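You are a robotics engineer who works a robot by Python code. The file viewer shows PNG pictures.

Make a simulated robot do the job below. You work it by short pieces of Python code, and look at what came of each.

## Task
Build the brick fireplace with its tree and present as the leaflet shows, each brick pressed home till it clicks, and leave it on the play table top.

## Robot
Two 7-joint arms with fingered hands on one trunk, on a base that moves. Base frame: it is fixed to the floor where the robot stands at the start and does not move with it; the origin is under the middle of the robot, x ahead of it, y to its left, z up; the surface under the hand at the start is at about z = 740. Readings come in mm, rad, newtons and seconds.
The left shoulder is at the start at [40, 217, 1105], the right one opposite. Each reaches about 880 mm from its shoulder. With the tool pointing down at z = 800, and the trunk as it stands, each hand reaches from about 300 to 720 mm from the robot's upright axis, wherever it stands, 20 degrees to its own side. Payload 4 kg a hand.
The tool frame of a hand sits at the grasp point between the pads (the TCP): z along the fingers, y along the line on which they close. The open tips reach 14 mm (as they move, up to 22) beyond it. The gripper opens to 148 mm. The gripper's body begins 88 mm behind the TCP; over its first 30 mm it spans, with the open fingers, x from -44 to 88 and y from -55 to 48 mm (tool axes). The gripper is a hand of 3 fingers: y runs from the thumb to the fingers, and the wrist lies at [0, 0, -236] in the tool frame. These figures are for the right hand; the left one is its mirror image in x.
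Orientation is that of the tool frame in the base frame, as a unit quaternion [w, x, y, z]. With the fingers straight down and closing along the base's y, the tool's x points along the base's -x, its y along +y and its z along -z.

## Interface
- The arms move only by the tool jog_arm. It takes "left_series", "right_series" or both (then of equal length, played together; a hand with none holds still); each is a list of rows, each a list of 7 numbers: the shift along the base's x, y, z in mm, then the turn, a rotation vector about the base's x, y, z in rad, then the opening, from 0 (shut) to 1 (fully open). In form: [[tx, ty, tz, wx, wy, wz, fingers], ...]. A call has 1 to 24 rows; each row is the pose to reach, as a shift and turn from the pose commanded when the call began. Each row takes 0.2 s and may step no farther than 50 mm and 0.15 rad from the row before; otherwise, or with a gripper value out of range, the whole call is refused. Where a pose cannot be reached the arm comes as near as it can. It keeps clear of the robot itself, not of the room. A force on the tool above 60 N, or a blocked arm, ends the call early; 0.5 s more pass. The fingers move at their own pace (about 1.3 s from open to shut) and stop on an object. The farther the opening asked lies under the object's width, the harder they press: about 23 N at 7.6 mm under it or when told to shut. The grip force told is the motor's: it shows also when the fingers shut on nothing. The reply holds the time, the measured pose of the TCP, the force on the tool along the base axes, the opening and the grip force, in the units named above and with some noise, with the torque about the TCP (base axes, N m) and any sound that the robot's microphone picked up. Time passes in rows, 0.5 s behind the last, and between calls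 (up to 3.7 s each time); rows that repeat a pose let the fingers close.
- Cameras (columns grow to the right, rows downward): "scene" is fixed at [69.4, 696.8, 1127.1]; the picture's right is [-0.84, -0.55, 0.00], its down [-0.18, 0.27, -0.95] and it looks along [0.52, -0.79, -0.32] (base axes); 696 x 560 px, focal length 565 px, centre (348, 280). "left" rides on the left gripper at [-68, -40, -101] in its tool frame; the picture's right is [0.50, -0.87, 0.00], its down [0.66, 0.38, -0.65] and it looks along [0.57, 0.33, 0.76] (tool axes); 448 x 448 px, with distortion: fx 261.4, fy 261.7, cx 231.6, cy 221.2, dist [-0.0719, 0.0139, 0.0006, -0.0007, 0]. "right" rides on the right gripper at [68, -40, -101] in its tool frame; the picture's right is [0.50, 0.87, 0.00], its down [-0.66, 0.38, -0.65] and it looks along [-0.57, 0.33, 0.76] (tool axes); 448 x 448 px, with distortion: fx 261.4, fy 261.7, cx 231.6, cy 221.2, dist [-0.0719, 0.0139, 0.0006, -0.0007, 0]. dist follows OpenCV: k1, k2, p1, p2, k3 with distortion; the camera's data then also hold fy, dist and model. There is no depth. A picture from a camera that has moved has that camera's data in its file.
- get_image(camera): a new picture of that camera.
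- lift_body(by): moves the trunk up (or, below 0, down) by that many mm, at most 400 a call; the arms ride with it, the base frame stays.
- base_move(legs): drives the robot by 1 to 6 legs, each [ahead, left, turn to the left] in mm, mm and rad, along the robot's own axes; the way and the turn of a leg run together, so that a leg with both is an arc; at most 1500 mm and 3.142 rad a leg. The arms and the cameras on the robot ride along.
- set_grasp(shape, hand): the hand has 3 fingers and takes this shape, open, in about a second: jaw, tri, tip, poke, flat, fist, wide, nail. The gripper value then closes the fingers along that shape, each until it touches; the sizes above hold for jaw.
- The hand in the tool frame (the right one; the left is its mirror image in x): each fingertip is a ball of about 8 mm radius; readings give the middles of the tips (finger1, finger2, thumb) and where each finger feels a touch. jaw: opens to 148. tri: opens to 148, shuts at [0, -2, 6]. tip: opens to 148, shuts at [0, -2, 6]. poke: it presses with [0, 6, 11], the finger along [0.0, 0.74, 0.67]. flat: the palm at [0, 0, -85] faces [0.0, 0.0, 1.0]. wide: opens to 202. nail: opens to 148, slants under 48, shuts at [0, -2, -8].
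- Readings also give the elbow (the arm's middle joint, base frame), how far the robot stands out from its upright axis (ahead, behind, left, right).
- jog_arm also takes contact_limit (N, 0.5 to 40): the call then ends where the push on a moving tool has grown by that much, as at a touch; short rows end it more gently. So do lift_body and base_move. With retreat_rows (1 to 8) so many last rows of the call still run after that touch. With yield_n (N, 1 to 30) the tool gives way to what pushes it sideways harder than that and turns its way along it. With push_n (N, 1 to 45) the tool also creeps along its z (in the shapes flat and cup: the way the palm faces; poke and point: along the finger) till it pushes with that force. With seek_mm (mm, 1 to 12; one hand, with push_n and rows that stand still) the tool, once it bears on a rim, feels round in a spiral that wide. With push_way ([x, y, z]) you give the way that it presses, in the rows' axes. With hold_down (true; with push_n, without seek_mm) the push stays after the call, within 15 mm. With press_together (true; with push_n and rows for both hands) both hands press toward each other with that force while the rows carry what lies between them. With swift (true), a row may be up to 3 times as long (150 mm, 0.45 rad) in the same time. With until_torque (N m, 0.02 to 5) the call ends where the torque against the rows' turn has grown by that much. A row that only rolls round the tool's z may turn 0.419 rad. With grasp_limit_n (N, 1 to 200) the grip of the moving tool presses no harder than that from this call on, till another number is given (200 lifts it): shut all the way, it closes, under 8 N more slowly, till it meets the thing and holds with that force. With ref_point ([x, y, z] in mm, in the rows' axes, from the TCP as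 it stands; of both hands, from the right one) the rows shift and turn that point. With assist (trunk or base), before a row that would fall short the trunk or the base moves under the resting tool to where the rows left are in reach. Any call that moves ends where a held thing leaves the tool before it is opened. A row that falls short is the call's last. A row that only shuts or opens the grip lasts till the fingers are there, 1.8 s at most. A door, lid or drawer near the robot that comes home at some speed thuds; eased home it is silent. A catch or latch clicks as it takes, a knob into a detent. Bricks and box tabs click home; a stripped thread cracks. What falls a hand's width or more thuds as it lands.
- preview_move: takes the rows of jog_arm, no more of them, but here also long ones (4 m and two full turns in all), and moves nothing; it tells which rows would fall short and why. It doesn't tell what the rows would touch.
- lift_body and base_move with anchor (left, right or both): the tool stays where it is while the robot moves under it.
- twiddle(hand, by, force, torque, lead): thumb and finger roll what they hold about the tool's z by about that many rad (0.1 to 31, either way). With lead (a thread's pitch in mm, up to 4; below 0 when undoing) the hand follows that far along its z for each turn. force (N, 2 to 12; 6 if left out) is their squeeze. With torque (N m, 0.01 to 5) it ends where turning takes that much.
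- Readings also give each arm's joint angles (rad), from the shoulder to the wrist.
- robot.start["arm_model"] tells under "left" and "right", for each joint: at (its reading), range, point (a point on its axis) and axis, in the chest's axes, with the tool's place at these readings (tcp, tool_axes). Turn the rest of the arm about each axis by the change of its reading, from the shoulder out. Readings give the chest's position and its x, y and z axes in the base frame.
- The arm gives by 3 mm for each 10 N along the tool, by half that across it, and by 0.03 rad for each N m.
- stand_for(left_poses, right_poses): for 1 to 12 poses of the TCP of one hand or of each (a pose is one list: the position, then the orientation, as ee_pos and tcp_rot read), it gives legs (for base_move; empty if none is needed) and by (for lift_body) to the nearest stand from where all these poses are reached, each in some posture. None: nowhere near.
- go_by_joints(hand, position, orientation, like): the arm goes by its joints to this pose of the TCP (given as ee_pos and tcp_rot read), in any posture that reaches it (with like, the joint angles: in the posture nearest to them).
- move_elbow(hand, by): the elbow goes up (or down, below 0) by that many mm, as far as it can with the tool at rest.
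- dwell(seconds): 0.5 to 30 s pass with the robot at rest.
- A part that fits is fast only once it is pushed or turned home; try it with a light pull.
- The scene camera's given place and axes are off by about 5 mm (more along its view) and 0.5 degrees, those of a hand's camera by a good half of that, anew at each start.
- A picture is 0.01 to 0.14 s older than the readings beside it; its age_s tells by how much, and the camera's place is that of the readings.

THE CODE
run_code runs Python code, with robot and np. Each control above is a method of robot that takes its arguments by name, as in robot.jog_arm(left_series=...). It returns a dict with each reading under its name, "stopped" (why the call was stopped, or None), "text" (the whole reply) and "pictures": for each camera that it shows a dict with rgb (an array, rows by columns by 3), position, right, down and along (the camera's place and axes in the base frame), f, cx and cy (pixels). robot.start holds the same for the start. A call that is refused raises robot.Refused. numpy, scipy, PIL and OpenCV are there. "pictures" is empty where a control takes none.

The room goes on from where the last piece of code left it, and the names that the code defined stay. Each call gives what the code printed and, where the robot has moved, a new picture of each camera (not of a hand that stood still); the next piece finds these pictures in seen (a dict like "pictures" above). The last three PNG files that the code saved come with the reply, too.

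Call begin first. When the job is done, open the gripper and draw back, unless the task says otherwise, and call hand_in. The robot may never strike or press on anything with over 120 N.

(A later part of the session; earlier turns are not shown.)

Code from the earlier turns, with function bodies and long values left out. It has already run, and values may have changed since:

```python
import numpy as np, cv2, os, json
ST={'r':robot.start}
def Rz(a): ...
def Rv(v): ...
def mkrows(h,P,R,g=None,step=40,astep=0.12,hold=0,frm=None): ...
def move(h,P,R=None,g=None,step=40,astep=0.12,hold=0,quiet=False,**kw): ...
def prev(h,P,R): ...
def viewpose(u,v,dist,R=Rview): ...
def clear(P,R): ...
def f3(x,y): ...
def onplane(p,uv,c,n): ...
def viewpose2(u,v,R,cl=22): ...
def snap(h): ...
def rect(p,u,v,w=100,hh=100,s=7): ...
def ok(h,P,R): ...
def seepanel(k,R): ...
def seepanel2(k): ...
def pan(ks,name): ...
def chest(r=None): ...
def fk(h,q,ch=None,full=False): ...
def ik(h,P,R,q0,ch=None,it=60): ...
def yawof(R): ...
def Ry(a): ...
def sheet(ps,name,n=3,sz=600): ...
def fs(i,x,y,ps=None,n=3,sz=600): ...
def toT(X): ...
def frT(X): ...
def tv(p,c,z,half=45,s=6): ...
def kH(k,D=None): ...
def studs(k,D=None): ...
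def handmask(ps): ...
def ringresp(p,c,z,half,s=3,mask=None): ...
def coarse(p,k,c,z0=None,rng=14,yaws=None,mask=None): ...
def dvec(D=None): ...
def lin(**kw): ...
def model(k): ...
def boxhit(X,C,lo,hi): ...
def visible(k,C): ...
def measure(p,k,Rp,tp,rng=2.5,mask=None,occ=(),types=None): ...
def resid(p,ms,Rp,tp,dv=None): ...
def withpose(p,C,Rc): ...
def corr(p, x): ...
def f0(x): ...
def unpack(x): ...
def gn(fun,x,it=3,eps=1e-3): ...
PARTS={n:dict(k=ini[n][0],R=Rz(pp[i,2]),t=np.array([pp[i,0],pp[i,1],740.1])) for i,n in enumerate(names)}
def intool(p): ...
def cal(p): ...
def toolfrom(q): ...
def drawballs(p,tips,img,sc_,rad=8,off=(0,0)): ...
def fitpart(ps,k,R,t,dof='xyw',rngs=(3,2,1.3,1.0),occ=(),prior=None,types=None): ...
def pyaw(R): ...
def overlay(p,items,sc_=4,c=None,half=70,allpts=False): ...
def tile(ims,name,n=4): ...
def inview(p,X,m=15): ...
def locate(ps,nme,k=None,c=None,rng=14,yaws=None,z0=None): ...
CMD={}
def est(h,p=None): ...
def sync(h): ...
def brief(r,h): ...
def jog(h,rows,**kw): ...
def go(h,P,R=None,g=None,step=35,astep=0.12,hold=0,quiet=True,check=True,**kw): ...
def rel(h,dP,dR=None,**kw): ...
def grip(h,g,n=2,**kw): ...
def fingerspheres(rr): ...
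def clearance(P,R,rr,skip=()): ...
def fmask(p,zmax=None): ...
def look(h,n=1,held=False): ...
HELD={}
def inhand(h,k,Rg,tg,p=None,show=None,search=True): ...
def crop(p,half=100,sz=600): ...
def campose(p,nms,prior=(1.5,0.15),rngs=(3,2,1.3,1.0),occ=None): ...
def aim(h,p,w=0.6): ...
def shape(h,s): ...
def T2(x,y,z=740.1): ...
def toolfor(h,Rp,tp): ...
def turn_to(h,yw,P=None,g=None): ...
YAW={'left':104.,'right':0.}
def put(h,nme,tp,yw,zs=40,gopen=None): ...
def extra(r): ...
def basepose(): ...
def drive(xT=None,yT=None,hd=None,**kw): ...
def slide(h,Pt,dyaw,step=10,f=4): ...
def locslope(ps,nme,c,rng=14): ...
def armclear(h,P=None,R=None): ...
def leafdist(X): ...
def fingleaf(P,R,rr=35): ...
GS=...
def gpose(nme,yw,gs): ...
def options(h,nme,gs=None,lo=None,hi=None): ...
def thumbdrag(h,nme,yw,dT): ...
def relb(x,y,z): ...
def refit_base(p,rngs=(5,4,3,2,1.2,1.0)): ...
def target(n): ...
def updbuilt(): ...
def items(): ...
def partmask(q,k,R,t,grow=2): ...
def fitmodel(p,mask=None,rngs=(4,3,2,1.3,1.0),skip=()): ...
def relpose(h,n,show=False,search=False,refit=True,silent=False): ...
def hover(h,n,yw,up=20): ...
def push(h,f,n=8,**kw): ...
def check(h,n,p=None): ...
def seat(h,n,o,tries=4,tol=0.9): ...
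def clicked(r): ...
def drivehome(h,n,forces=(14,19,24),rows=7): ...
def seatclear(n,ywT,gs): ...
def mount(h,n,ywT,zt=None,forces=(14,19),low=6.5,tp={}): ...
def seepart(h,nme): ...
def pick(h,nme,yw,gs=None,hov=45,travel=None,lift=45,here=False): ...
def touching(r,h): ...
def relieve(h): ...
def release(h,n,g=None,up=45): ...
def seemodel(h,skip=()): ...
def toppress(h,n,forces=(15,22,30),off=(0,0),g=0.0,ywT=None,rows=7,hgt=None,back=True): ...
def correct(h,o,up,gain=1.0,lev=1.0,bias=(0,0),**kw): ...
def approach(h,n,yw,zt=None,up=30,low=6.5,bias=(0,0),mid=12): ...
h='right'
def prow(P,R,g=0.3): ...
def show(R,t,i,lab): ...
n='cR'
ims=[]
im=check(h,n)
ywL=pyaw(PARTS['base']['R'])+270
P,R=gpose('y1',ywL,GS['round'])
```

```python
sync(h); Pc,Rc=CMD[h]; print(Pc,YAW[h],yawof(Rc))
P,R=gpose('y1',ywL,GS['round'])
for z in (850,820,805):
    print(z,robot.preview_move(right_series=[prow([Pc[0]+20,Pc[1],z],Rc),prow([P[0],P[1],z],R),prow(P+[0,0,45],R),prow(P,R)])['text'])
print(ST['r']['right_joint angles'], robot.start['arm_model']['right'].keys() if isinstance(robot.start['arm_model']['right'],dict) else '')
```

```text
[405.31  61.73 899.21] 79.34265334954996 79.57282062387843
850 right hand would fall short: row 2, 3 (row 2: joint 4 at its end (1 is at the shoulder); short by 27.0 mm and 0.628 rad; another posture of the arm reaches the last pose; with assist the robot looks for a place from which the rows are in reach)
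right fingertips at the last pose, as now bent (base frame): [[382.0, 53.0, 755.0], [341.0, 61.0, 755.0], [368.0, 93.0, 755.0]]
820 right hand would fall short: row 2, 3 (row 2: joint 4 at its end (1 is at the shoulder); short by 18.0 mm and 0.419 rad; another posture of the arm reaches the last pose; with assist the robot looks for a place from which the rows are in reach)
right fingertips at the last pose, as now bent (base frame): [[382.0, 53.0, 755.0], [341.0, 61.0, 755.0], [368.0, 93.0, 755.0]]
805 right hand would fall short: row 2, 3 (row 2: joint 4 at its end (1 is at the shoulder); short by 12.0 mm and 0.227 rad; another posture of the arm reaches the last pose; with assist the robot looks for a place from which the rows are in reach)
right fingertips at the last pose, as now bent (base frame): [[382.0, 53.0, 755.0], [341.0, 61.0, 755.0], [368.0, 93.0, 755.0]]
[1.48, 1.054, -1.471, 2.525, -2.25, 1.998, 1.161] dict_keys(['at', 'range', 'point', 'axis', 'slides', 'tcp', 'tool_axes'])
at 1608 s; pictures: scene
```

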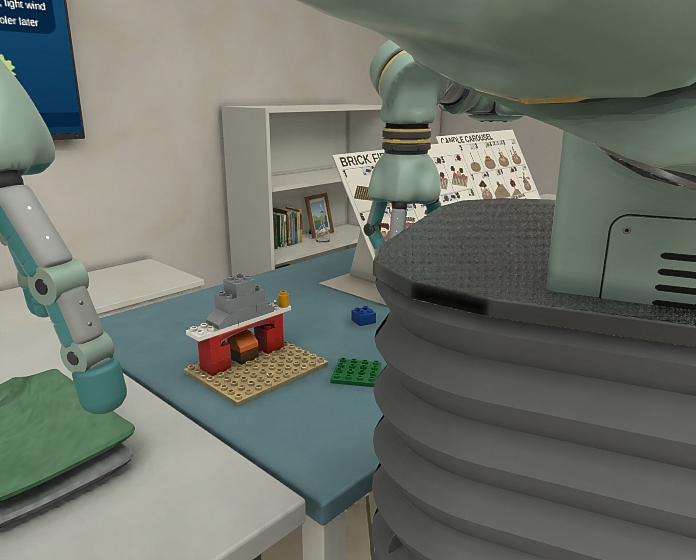

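```python
go(h,[Pc[0]+50,Pc[1]+30,900])
r=drive(xT=-44,yT=266,hd=8)
turn_to(h,80,T2(400,130,880),g=0.8); rel(h,[0,0,0],hold=2)
p=look(h,2); q,info=fitmodel(cal(p),p['mask'],rngs=(6,4,3,2,1.3,1.0)); print(info)
ims=[]
for nm in ['brown','y1','green44']:
    k=PARTS[nm]['k']; py=pyaw(PARTS[nm]['R'])
    im=locate([cal(p)],nm,rng=7,yaws=[0] if k=='round' else py+np.arange(-6,7,1.5))
    if im is not None: ims.append(im); print('   T',toT(PARTS[nm]['t']))
ims.append(cv2.resize(overlay(q,items(),3,half=100),(360,360)))
tile(ims,'a.png',4)
```

```text
base at T -42 269 8.1 None []
{'x': array([ 2.5 , -0.57,  0.6 , -0.  ,  0.01,  0.15]), 'n': 352, 'q': 0.93, 'sd': array([0.16, 0.2 , 0.38])}
brown [363.29  -0.4  740.1 ] yaw 47.3 1 {'n': 170, 'inl': 161, 'med': 0.18, 'q': 0.83, 'sd': array([0.08, 0.08, 0.38])}
   T [357.5   64.57 740.1 ]
y1 [366.69  68.75 740.1 ] yaw 0.0 1 {'n': 65, 'inl': 64, 'med': 0.12, 'q': 0.9, 'sd': array([0.15, 0.15])}
   T [348.49 133.21 740.1 ]
green44 [453.04  95.98 740.1 ] yaw 23.7 1 {'n': 486, 'inl': 467, 'med': 0.12, 'q': 0.84, 'sd': array([0.06, 0.06, 0.13])}
   T [428.58 175.44 740.1 ]
at 1613 s; pictures: scene, right, left, a.png
```

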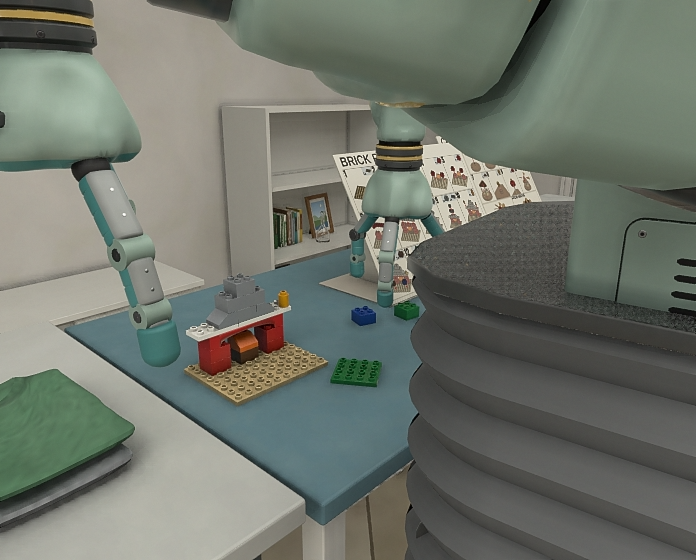

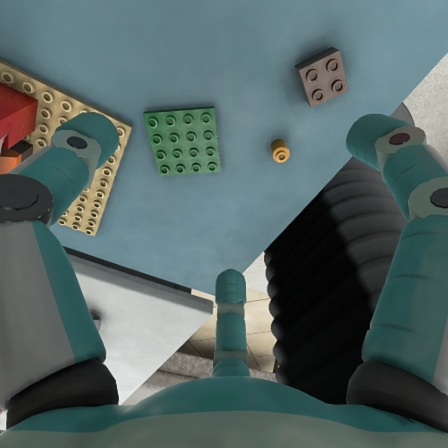

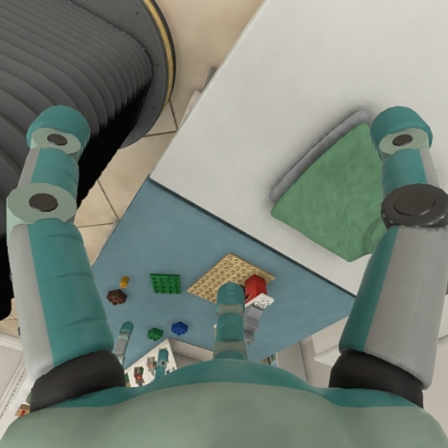

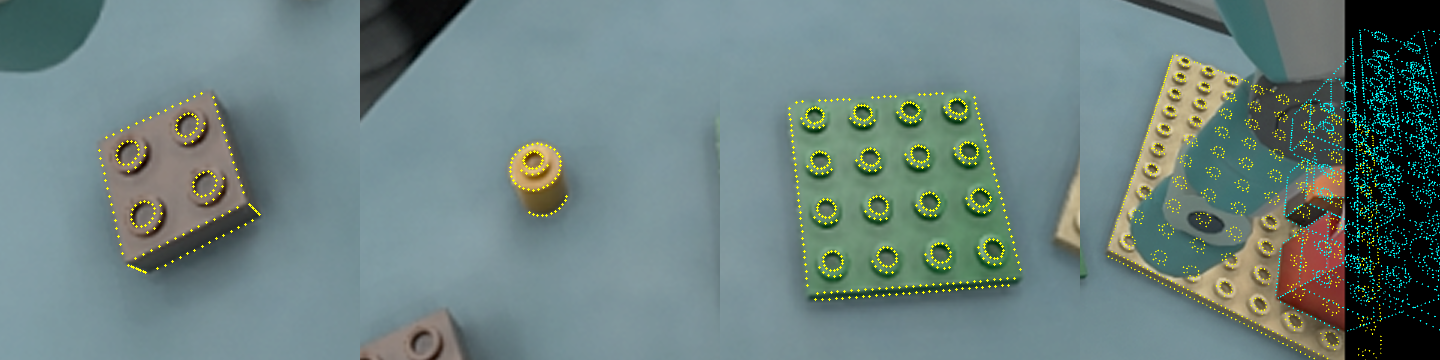

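```python
for nm in ('blue','green'): PARTS[nm]['t'][:2]+=[2.6,-0.3]
ims=pick(h,'y1',ywL,travel=850)
tile([cv2.resize(i,(600,600)) for i in ims],'a.png',2)
```

```text
at grasp [-0.49  0.15 -0.34]
y1 w 12.8 gf 12.2 [[13.8, 7.0, 4.8], [-11.1, 7.3, 5.1], [0.5, -11.2, 5.2]] [[8.2, 5.2, 4.6], [-5.9, 5.1, 4.5], [0.0, -5.7, 4.9]]
in hand round t [ 0.57  2.54 20.58] yaw -169.4 tilt [-0.3 -0. ] {'n': 55, 'inl': 47, 'med': 0.19, 'q': 0.76, 'sd': array([0.68, 0.42, 1.08, 1.07, 0.97])}
at 1627 s; pictures: scene, right, a.png
```

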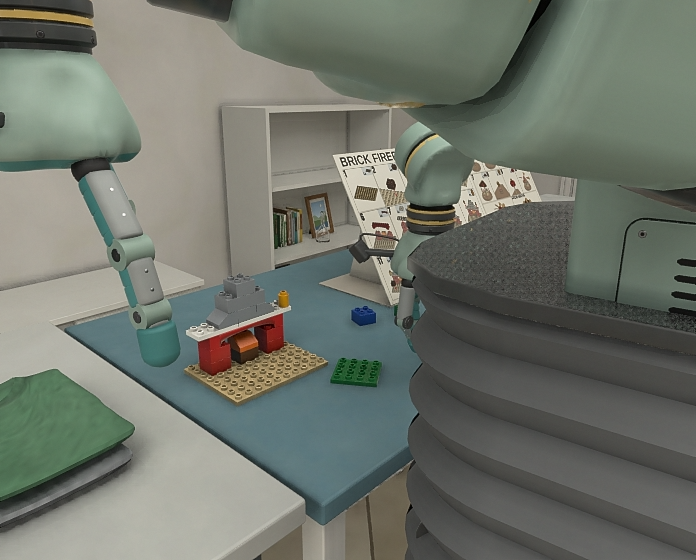

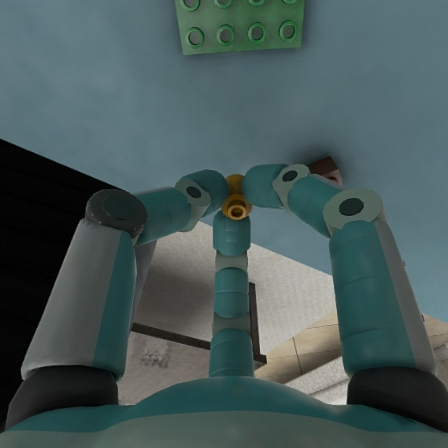

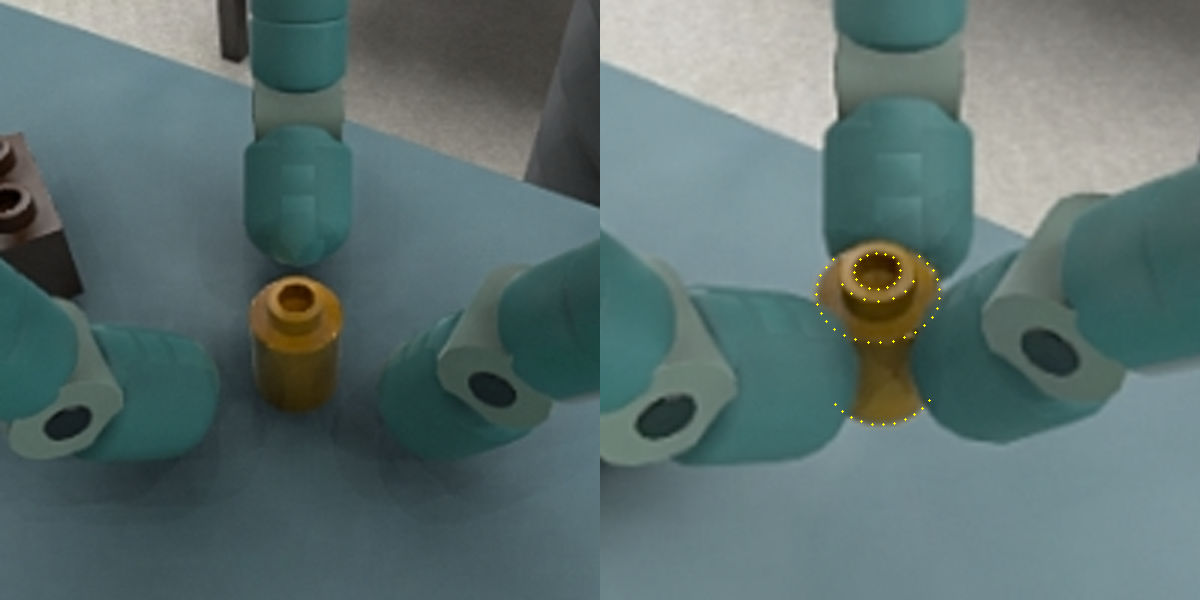

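```python
n='cL'
go(h,[*CMD[h][0][:2],840],step=20); go(h,T2(420,330,885))
o=approach(h,n,ywL,zt=885); ims=[o['im']]
r=correct(h,o,-1,gain=0.6,lev=0.5,step=0.6,contact_limit=2.5); o=relpose(h,n,True); ims.append(o['im'])
tile(ims,'a.png',2)
```

```text
cL off [ 2.44  1.44 29.98] yaw -0.0 tilt [ 0.2 -0.8] | hand [ 1.08  2.51 20.28] q 0.77 | model q 0.92 625 moved [-1.49  1.66 -0.03]
  cL off [-0.66  0.77 12.53] yaw -0.0 tilt [ 1.14 -1.12] | hand [ 1.6   2.54 20.08] q 0.82 | model q 0.91 516 moved [ 0.94  0.18 -0.05]
  cL off [-0.08  0.63  5.45] yaw 0.0 tilt [-0.6  -0.23] | hand [ 1.21  2.46 20.2 ] q 0.76 | model q 0.89 490 moved [-1.14 -0.09  0.06]
r t=1641 P [614.8 233.5 834.1] yaw 169.9 [1.62 1.35] F [-0.6, -0.1, 0.0] w 12.6 gf 10.9 ["stopped in row 9 (right hand): the force on the tool changed by as much as was asked; the commanded pose now lies on the row's line, as far along as the tool got"]
  cL off [ 0.42 -0.43  2.04] yaw -0.0 tilt [ 0.14 -0.86] | hand [ 1.43  3.19 20.26] q 0.81 | model q 0.88 483 moved [ 0.76 -0.74 -0.18]
at 1641 s; pictures: scene, right, a.png
```

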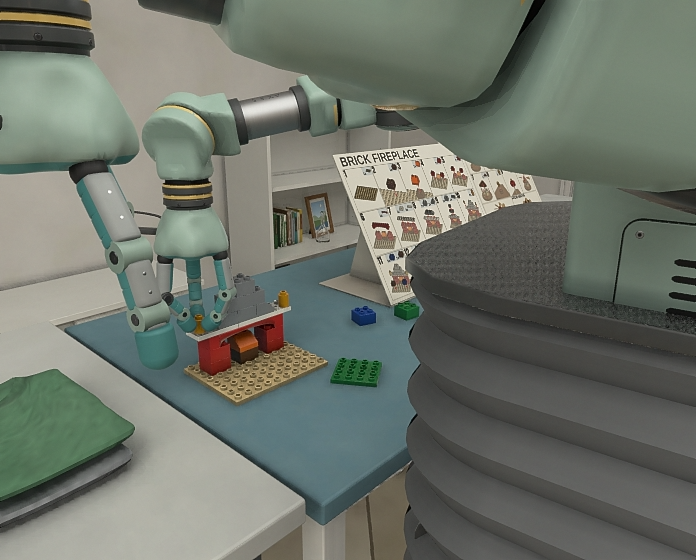

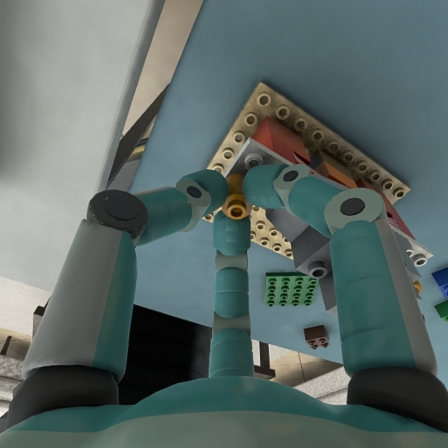

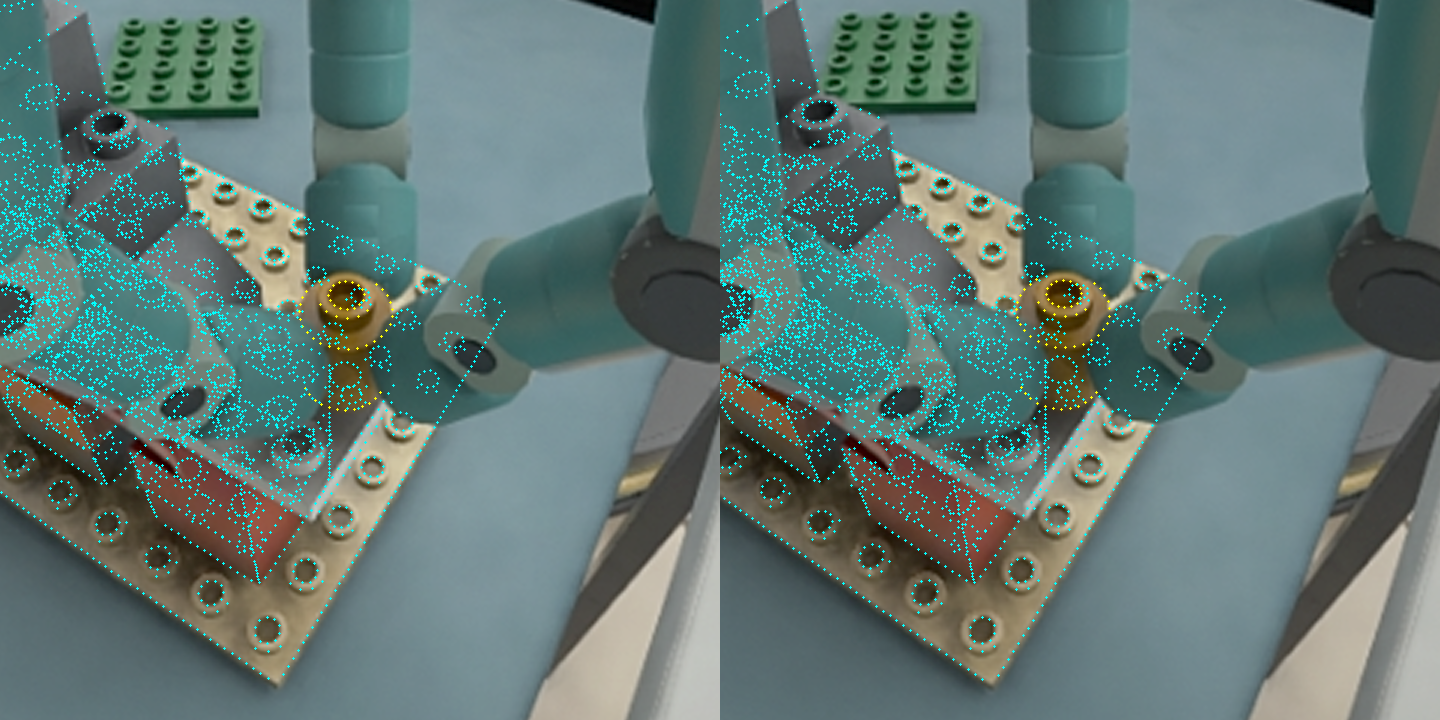

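```python
ims=[]; done=False
for f in (6,9):
    r=push(h,f,7); o=relpose(h,n,True); ims.append(cv2.resize(crop(look(h,2),70),(600,600)))
    done=clicked(r)
    if done or abs(o['tilt']).max()>5: break
if done:
    release(h,n,0.19,up=50); ims.append(check(h,n))
tile(ims,'a.png',3)
```

```text
r t=1643 P [615.3 232.8 829.7] yaw 169.9 [1.59 1.12] F [-0.6, -0.6, 3.43] w 12.5 gf 11.6 ['heard: click']
    [[7.9, 4.6, 4.7], [-6.4, 4.8, 5.0], [0.7, -5.0, 5.0]] [-0.02, 0.04, 0.06]
  cL off [ 0.02 -0.43 -0.53] yaw 0.0 tilt [-0.53  0.22] | hand [ 1.26  2.97 19.58] q 0.81 | model q 0.89 473 moved [-0.7   0.32 -0.01]
  check cL [ 0.09  0.63 -0.17] yaw -0.0 tilt [ 1.12 -0.11] q 0.78 [0.98 0.4  1.9  1.86 1.76] model q 0.91 moved [ 0.69  0.9  -0.07]
at 1653 s; pictures: scene, right, a.png
```

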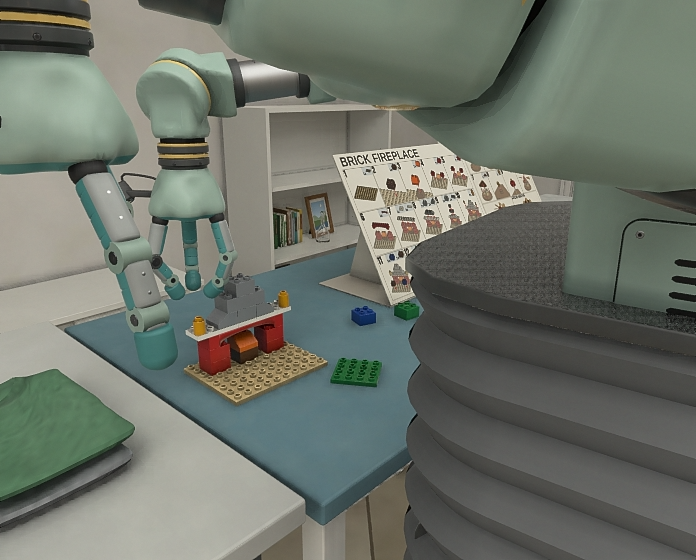

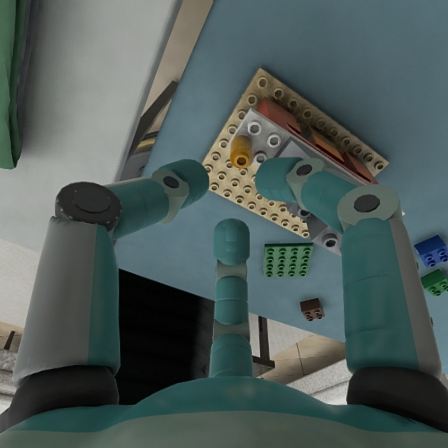

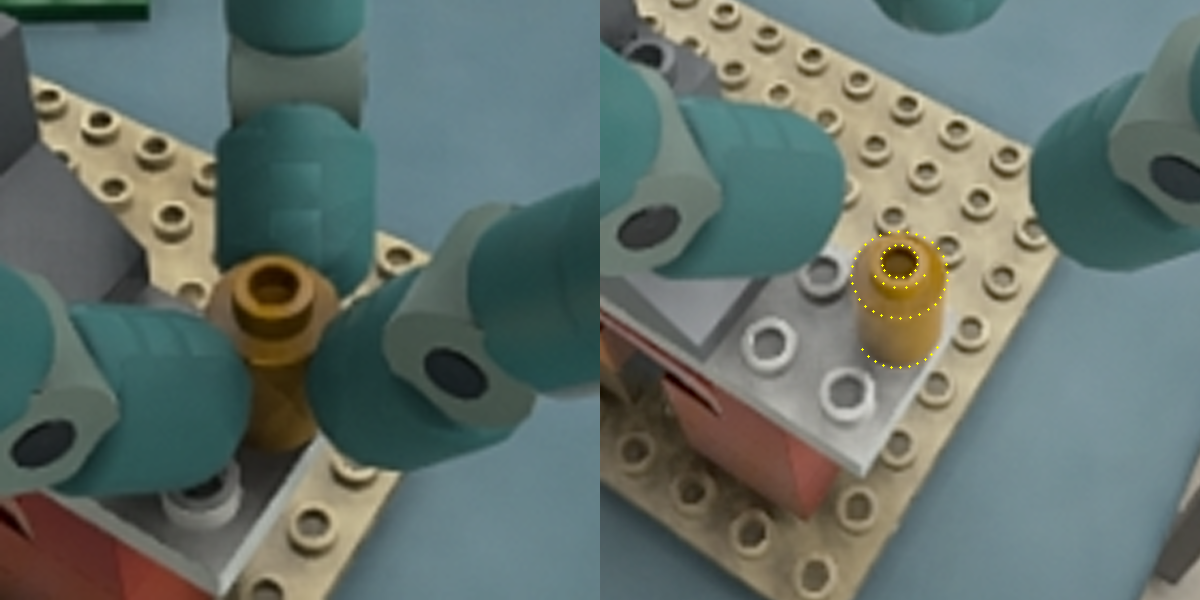

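```python
print('blue'); options(h,'blue',hi=280)
print('brown'); options(h,'brown',hi=280)
print('green'); options(h,'green',hi=280)
for nn in ('gift','trunk','top'):
    k,Rt,tt=target(nn)
    for y in (0,90,180,270):
        R=Ry(pyaw(PARTS['base']['R'])+90+y); P=tt-R@[0,0,20.5]
        print(nn,y,[min(clearance(P+[0,0,dz],R,rr,['base',nn]) for dz in range(0,100,5)) for rr in (24,32)])
k,Rt,tt=target('gift'); R=Ry(pyaw(PARTS['base']['R'])+360); P=tt+[0,0,20.5]; Pc,Rc=CMD[h]
print(robot.preview_move(right_series=[prow([Pc[0]-120,Pc[1],925],Rc),prow([P[0],P[1],925],R),prow(P,R)])['text'])
```

```text
blue
  yaw -28.9 (rel -27) (12.2, 'green') leaf 39 (65, 0)
  yaw 61.1 (rel 63) (19.3, 'green') leaf 49 (47, 4)
  yaw 151.1 (rel 153) (34.6, 'green') leaf 21 (59, 4)
  yaw 241.1 (rel 243) (23.8, 'green') leaf 21 (63, 0)
brown
  yaw -42.7 (rel -40) (61.6, 'green44') leaf 181 (228, 0)
  yaw 47.3 (rel 50) (57.5, 'green44') leaf 175 (84, 5)
  yaw 137.3 (rel 140) (45.5, 'green44') leaf 184 (80, 5)
  yaw 227.3 (rel 230) (47.0, 'green44') leaf 201 (81, 5)
green
  yaw -17.6 (rel -15) (24.7, 'blue') leaf 18 (68, 0)
  yaw 72.4 (rel 75) (31.8, 'blue') leaf 5 (64, 4)
  yaw 162.4 (rel 165) (15.6, 'blue') leaf 11 (32, 4)
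  yaw 252.4 (rel 255) (14.4, 'blue') leaf 23 (66, 0)
gift 0 [(-12.1, 'g24'), (-12.5, 'g24')]
gift 90 [(-12.5, 'sR'), (-12.5, 'sR')]
gift 180 [(-12.1, 'cR'), (-12.5, 'cR')]
gift 270 [(8.0, 'g24'), (7.2, 'g24')]
trunk 0 [(3.9, 'cL'), (2.6, 'cL')]
trunk 90 [(-3.5, 'sL'), (-5.0, 'sL')]
trunk 180 [(3.9, 'g24'), (2.6, 'g24')]
trunk 270 [(24.0, 'g24'), (23.2, 'g24')]
top 0 [(4.6, 'cL'), (3.6, 'cL')]
top 90 [(-2.2, 'sL'), (-3.0, 'sL')]
top 180 [(3.9, 'g24'), (2.6, 'g24')]
top 270 [(24.0, 'g24'), (23.2, 'g24')]
every row is in reach
right fingertips at the last pose, as now bent (base frame): [[553.0, 141.0, 761.0], [546.0, 104.0, 761.0], [517.0, 129.0, 762.0]]
at 1653 s; pictures: scene
```

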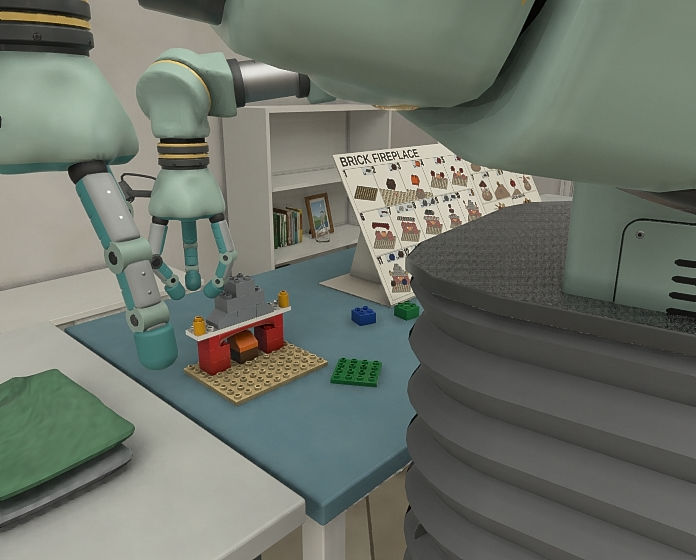

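```python
for nm,yws in (('blue',(-28.9,61.1,151.1,241.1)),('green',(-17.6,72.4,162.4,252.4))):
    for y in yws:
        P,R=gpose(nm,y,GS['b22']); print(nm,y,armclear(h,P,R),fingleaf(P,R))
```

```text
blue -28.9 (49, 0) 39
blue 61.1 (24, 4) 49
blue 151.1 (47, 0) 21
blue 241.1 (46, 0) 21
green -17.6 (45, 0) 18
green 72.4 (41, 4) 5
green 162.4 (15, 4) 11
green 252.4 (44, 0) 23
at 1653 s; pictures: none, as the robot has not moved
```

```python
go(h,[*CMD[h][0][:2],915],step=20); go(h,T2(450,300,915))
turn_to(h,-28.9,T2(470,90,880))
ims=pick(h,'blue',-28.9,travel=850)
tile([cv2.resize(i,(600,600)) for i in ims],'a.png',2)
```

```text
at grasp [-0.18 -1.43  1.22]
  at grasp [ 0.47  0.05 -0.63]
blue w 31.3 gf 22.6 [[21.2, 12.8, 5.1], [-21.4, 11.9, 4.5], [-0.1, -17.6, 4.4]] [[15.9, 13.6, 5.1], [-16.7, 11.5, 5.7], [0.5, -13.4, 5.9]]
in hand b22 t [-0.34  0.02 19.86] yaw 90.5 tilt [-0.94  0.51] {'n': 149, 'inl': 43, 'med': 0.3, 'q': 0.22, 'sd': array([0.4 , 0.35, 0.69, 1.18, 0.59, 0.78])}
at 1675 s; pictures: scene, right, a.png
```

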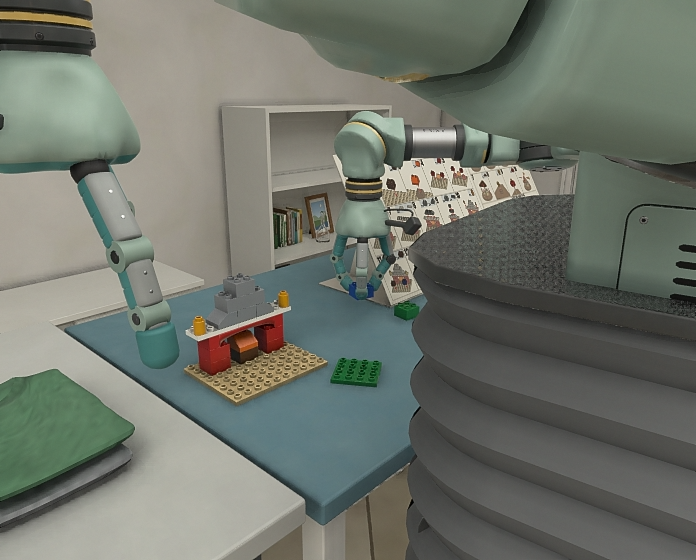

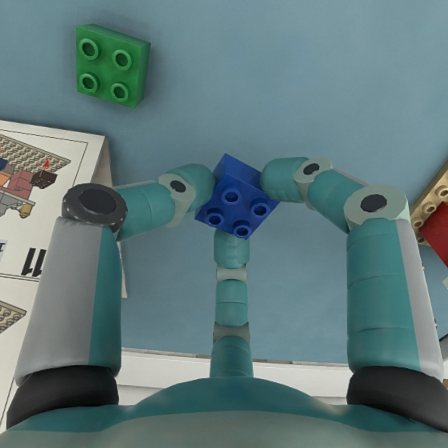

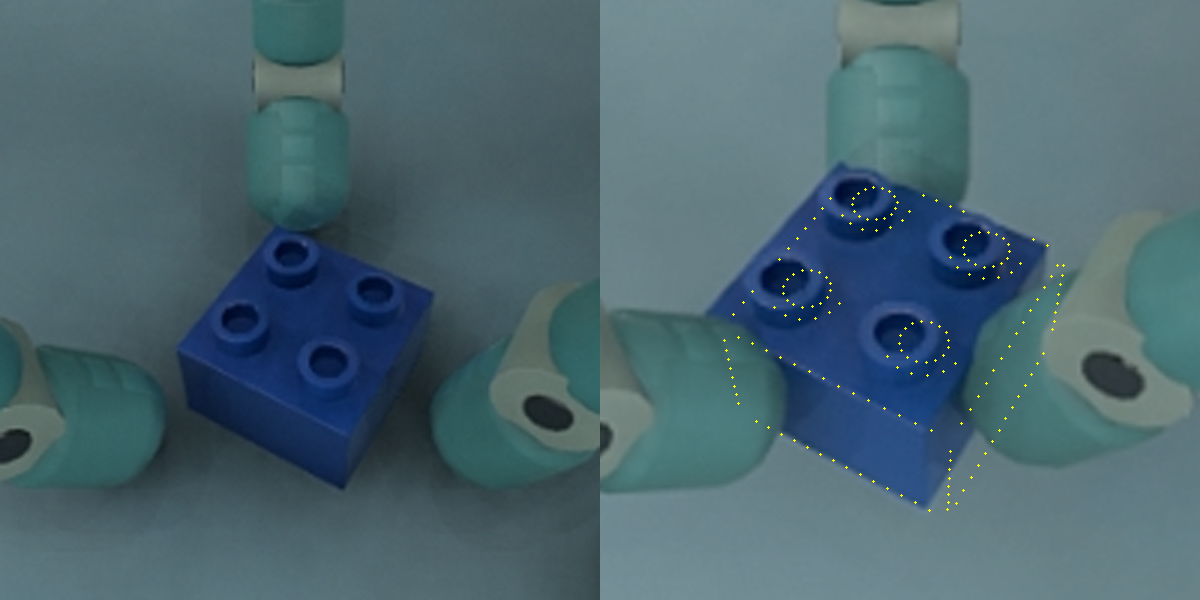

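```python
k,Rh,th=HELD[h]
im=inhand(h,k,Rh,np.array([-0.3,2.8,20.3]))
n='gift'; yw=pyaw(PARTS['base']['R'])+360
go(h,[*CMD[h][0][:2],830],step=15); go(h,T2(450,110,870))
turn_to(h,yw,T2(440,150,880))
go(h,T2(470,215,880)); rel(h,[0,0,0],hold=2)
o=relpose(h,n,True)
tile([cv2.resize(im,(720,720)),o['im']],'a.png',2)
```

```text
in hand b22 t [ 0.    2.41 18.94] yaw 89.2 tilt [-1.5  -0.37] {'n': 151, 'inl': 136, 'med': 0.11, 'q': 0.8, 'sd': array([0.24, 0.16, 0.37, 0.45, 0.42, 0.35])}
  gift off [  3.46 -33.51 112.92] yaw -0.4 tilt [ 0.97 -0.02] | hand [ 0.09  3.03 19.14] q 0.82 | model q 0.87 997 moved [-1.55 -1.18 -0.31]
at 1689 s; pictures: scene, right, a.png
```

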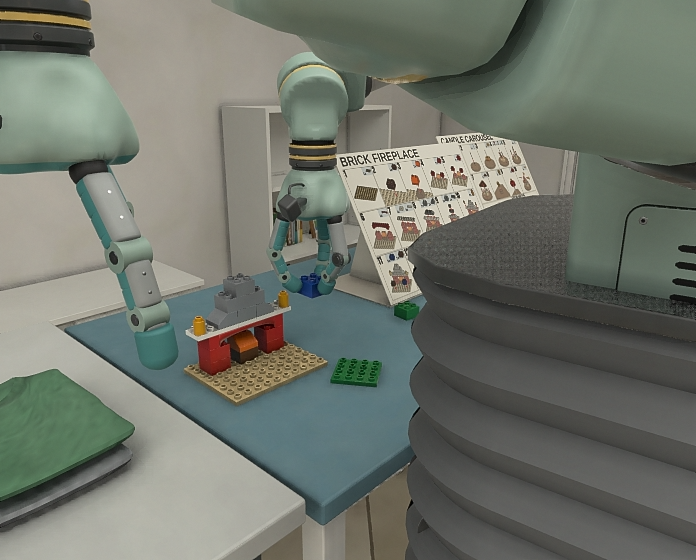

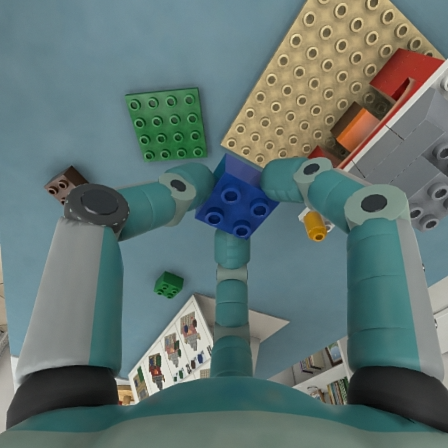

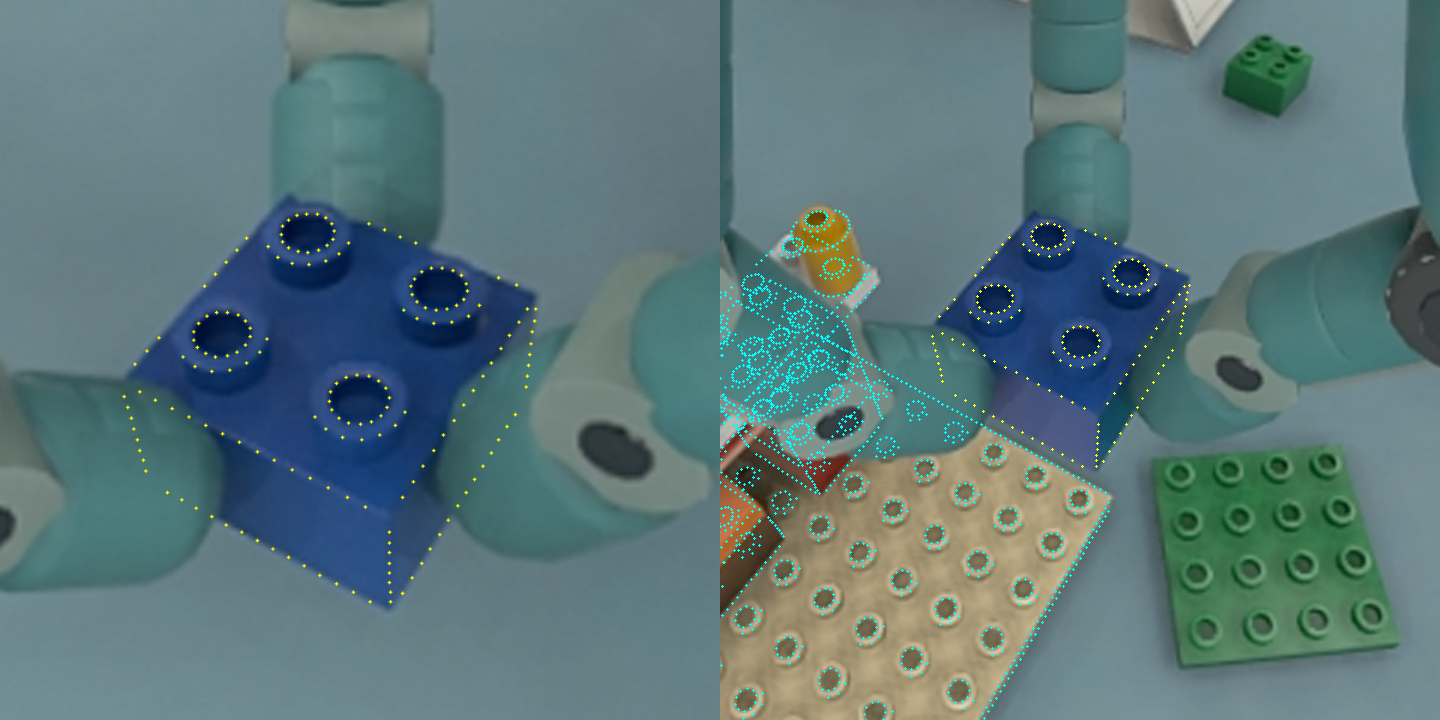

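```python
r=correct(h,o,30,step=14,bias=(0,-16),contact_limit=3); o=relpose(h,n); assert o['ok'] and not r['stopped']
r=correct(h,o,13,step=4,bias=(0,-2),contact_limit=2.5); o=relpose(h,n); assert o['ok'] and not r['stopped']
r=correct(h,o,6.5,gain=0.8,step=2,contact_limit=2.5); o=relpose(h,n); assert o['ok'] and not r['stopped']
o=seat(h,n,o); o=relpose(h,n,True)
tile([o['im']],'a.png')
```

```text
gift off [ -1.75 -16.72  31.19] yaw 0.1 tilt [-0.13 -0.05] | hand [ 0.14  3.02 19.07] q 0.82 | model q 0.93 572 moved [0.41 0.92 0.16]
  gift off [ 0.87 -1.77 12.23] yaw 0.2 tilt [-0.33 -0.03] | hand [ 0.14  2.94 19.05] q 0.81 | model q 0.87 536 moved [1.72 0.64 0.07]
  gift off [-0.64  0.32  7.18] yaw -0.3 tilt [-0.3   0.01] | hand [ 0.11  2.99 19.1 ] q 0.78 | model q 0.85 500 moved [-0.79 -1.11 -0.12]
r t=1699 P [536.4 122.1 769.2] yaw -100.7 [0.1  0.23] F [0.8, -1.0, -0.6] w 29.8 gf 23.8 ["stopped in row 12 (right hand): the force on the tool changed by as much as was asked; the commanded pose now lies on the row's line, as far along as the tool got"]
  gift off [0.38 0.27 2.84] yaw 0.1 tilt [ 0.24 -0.18] | hand [ 0.06  3.06 19.09] q 0.82 | model q 0.87 464 moved [-0.69  0.7  -0.08]
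  gift off [0.37 0.26 2.86] yaw 0.1 tilt [ 0.24 -0.18] | hand [ 0.07  3.05 19.07] q 0.82 | model q 0.87 464 moved [ 0.01 -0.    0.  ]
at 1699 s; pictures: scene, right, a.png
```

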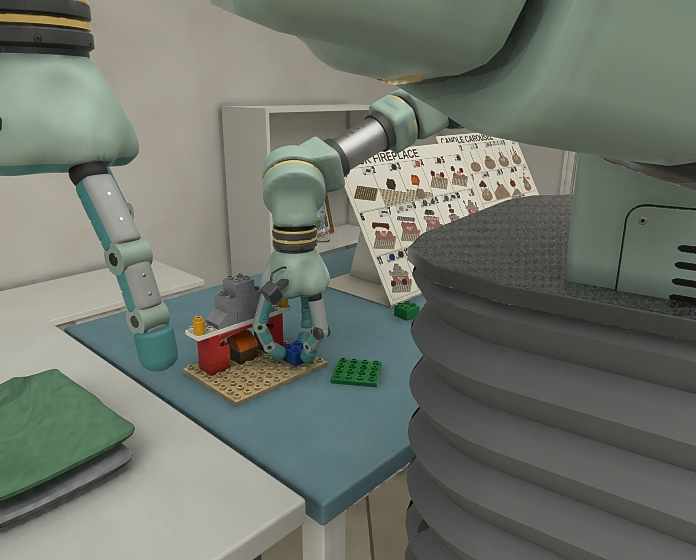

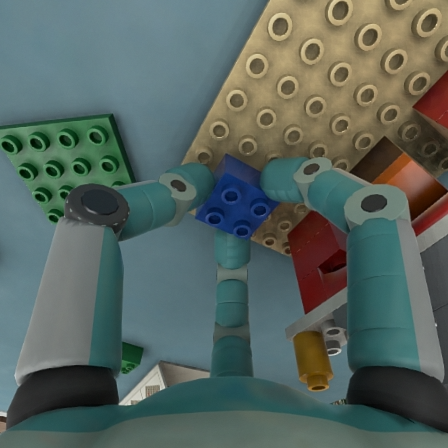

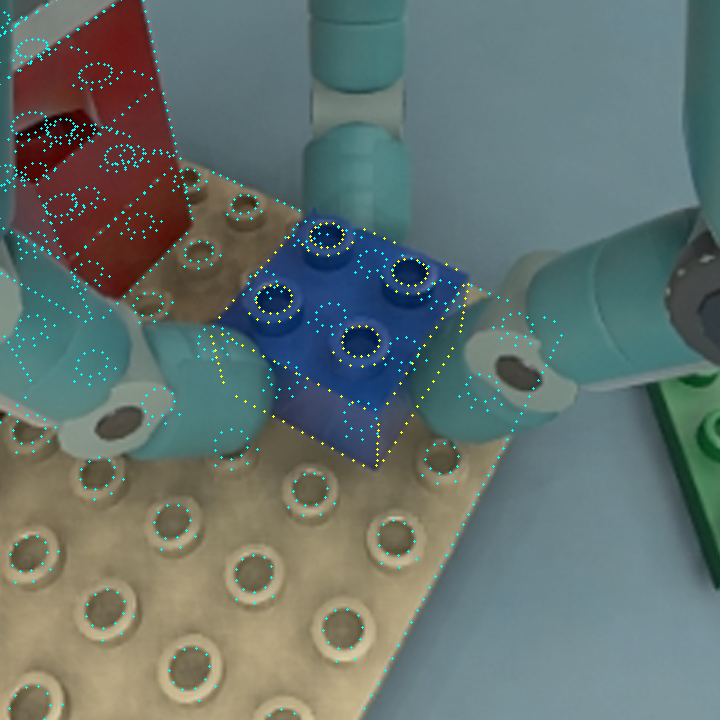

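```python
done,o=drivehome(h,n,(14,19)); print(done)
tile([o['im']],'a.png')
```

```text
r t=1701 P [536.5 123.7 765.5] yaw -100.9 [0.18 0.15] F [-2.79, -1.39, 10.06] w 30.7 gf 23.2 ['heard: click']
    [[15.6, 14.1, 4.5], [-16.0, 12.0, 5.0], [0.3, -14.8, 6.4]] [-0.01, 0.01, 0.01]
  gift off [ 0.41  0.37 -0.63] yaw 0.2 tilt [ 0.3  -0.17] | hand [-0.14  2.78 18.16] q 0.81 | model q 0.85 453 moved [ 1.01 -0.12 -0.12]
True
at 1701 s; pictures: scene, right, a.png
```

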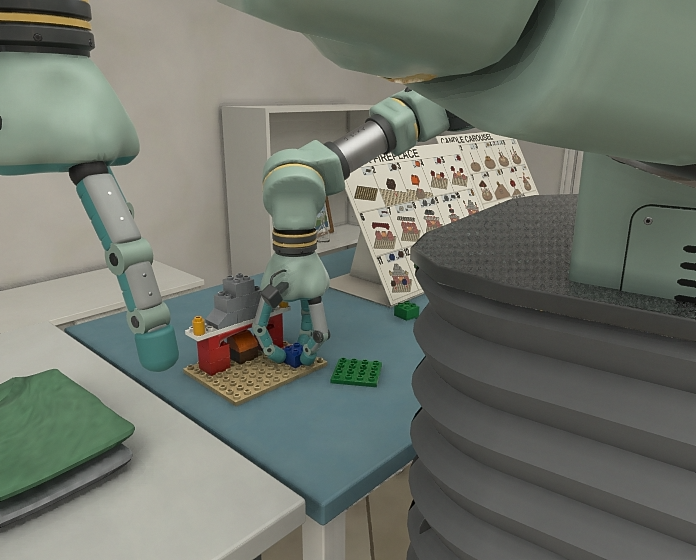

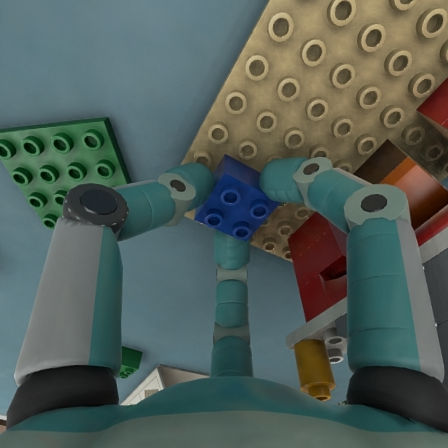

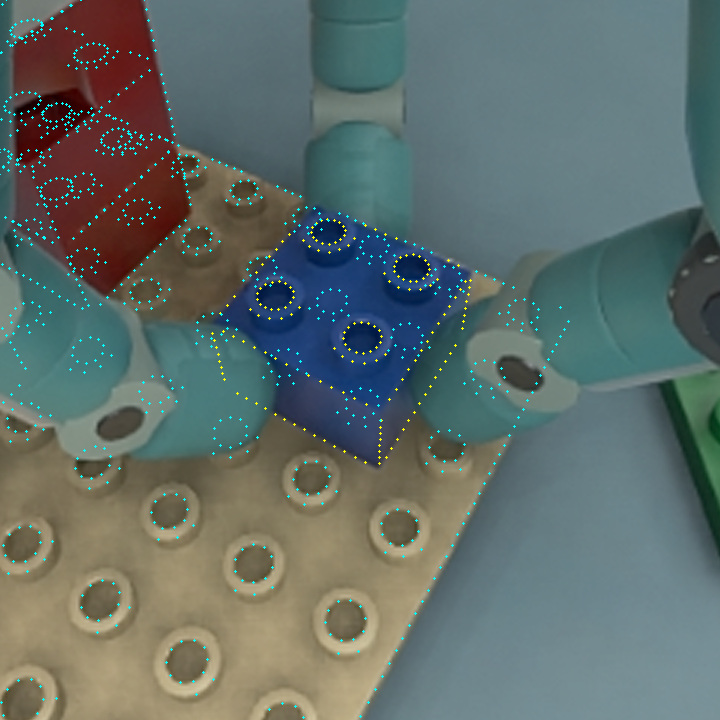

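```python
release(h,n,0.32,up=30)
rel(h,PARTS['base']['R']@[0,-25,30],step=10,hold=3,contact_limit=3)
im=check(h,n); tile([im],'a.png')
```

```text
check gift [ 0.55  0.47 -1.1 ] yaw 0.1 tilt [-0.05 -0.36] q 0.83 [0.35 0.61 1.17 1.08 0.76 0.47] model q 0.83 moved [-0.18 -1.07  0.09]
at 1712 s; pictures: scene, right, a.png
```

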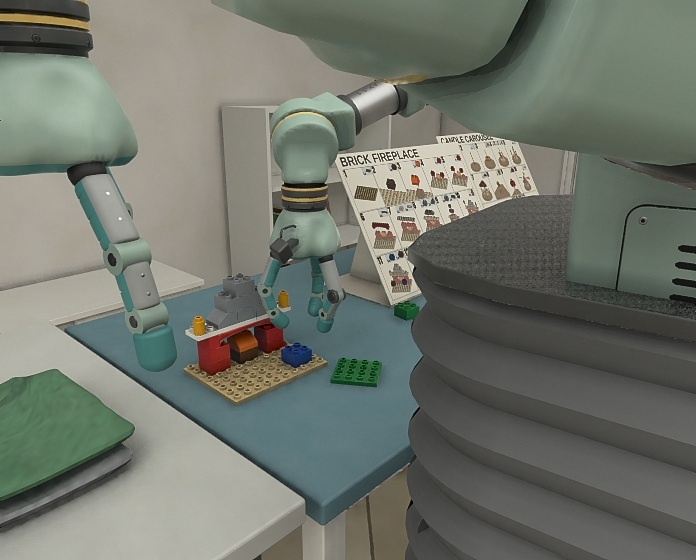

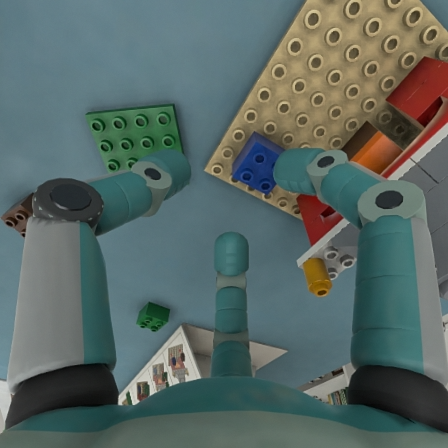

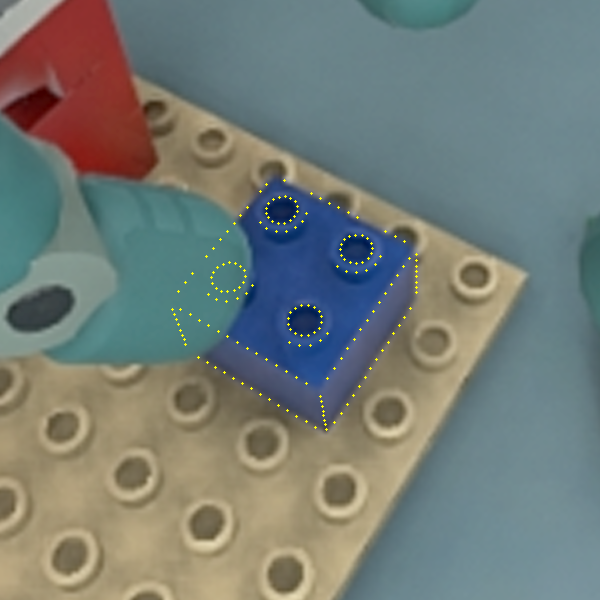

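```python
go(h,T2(440,170,850),step=20)
ims=pick(h,'brown',227.3,travel=845)
k,Rh,th=HELD[h]
tile([cv2.resize(i,(600,600)) for i in ims],'a.png',2)
```

```text
at grasp [-0.17  0.02 -0.01]
brown w 32.3 gf 23.1 [[20.2, 11.4, 4.7], [-22.2, 11.9, 5.5], [-0.1, -19.0, 4.5]] [[15.5, 11.6, 5.7], [-16.4, 11.9, 4.9], [0.1, -14.8, 4.1]]
in hand b22 t [-1.8  -3.41 23.02] yaw -179.5 tilt [0.81 0.61] {'n': 140, 'inl': 36, 'med': 0.22, 'q': 0.18, 'sd': array([0.46, 0.36, 0.81, 1.37, 0.75, 0.85])}
at 1726 s; pictures: scene, right, a.png
```

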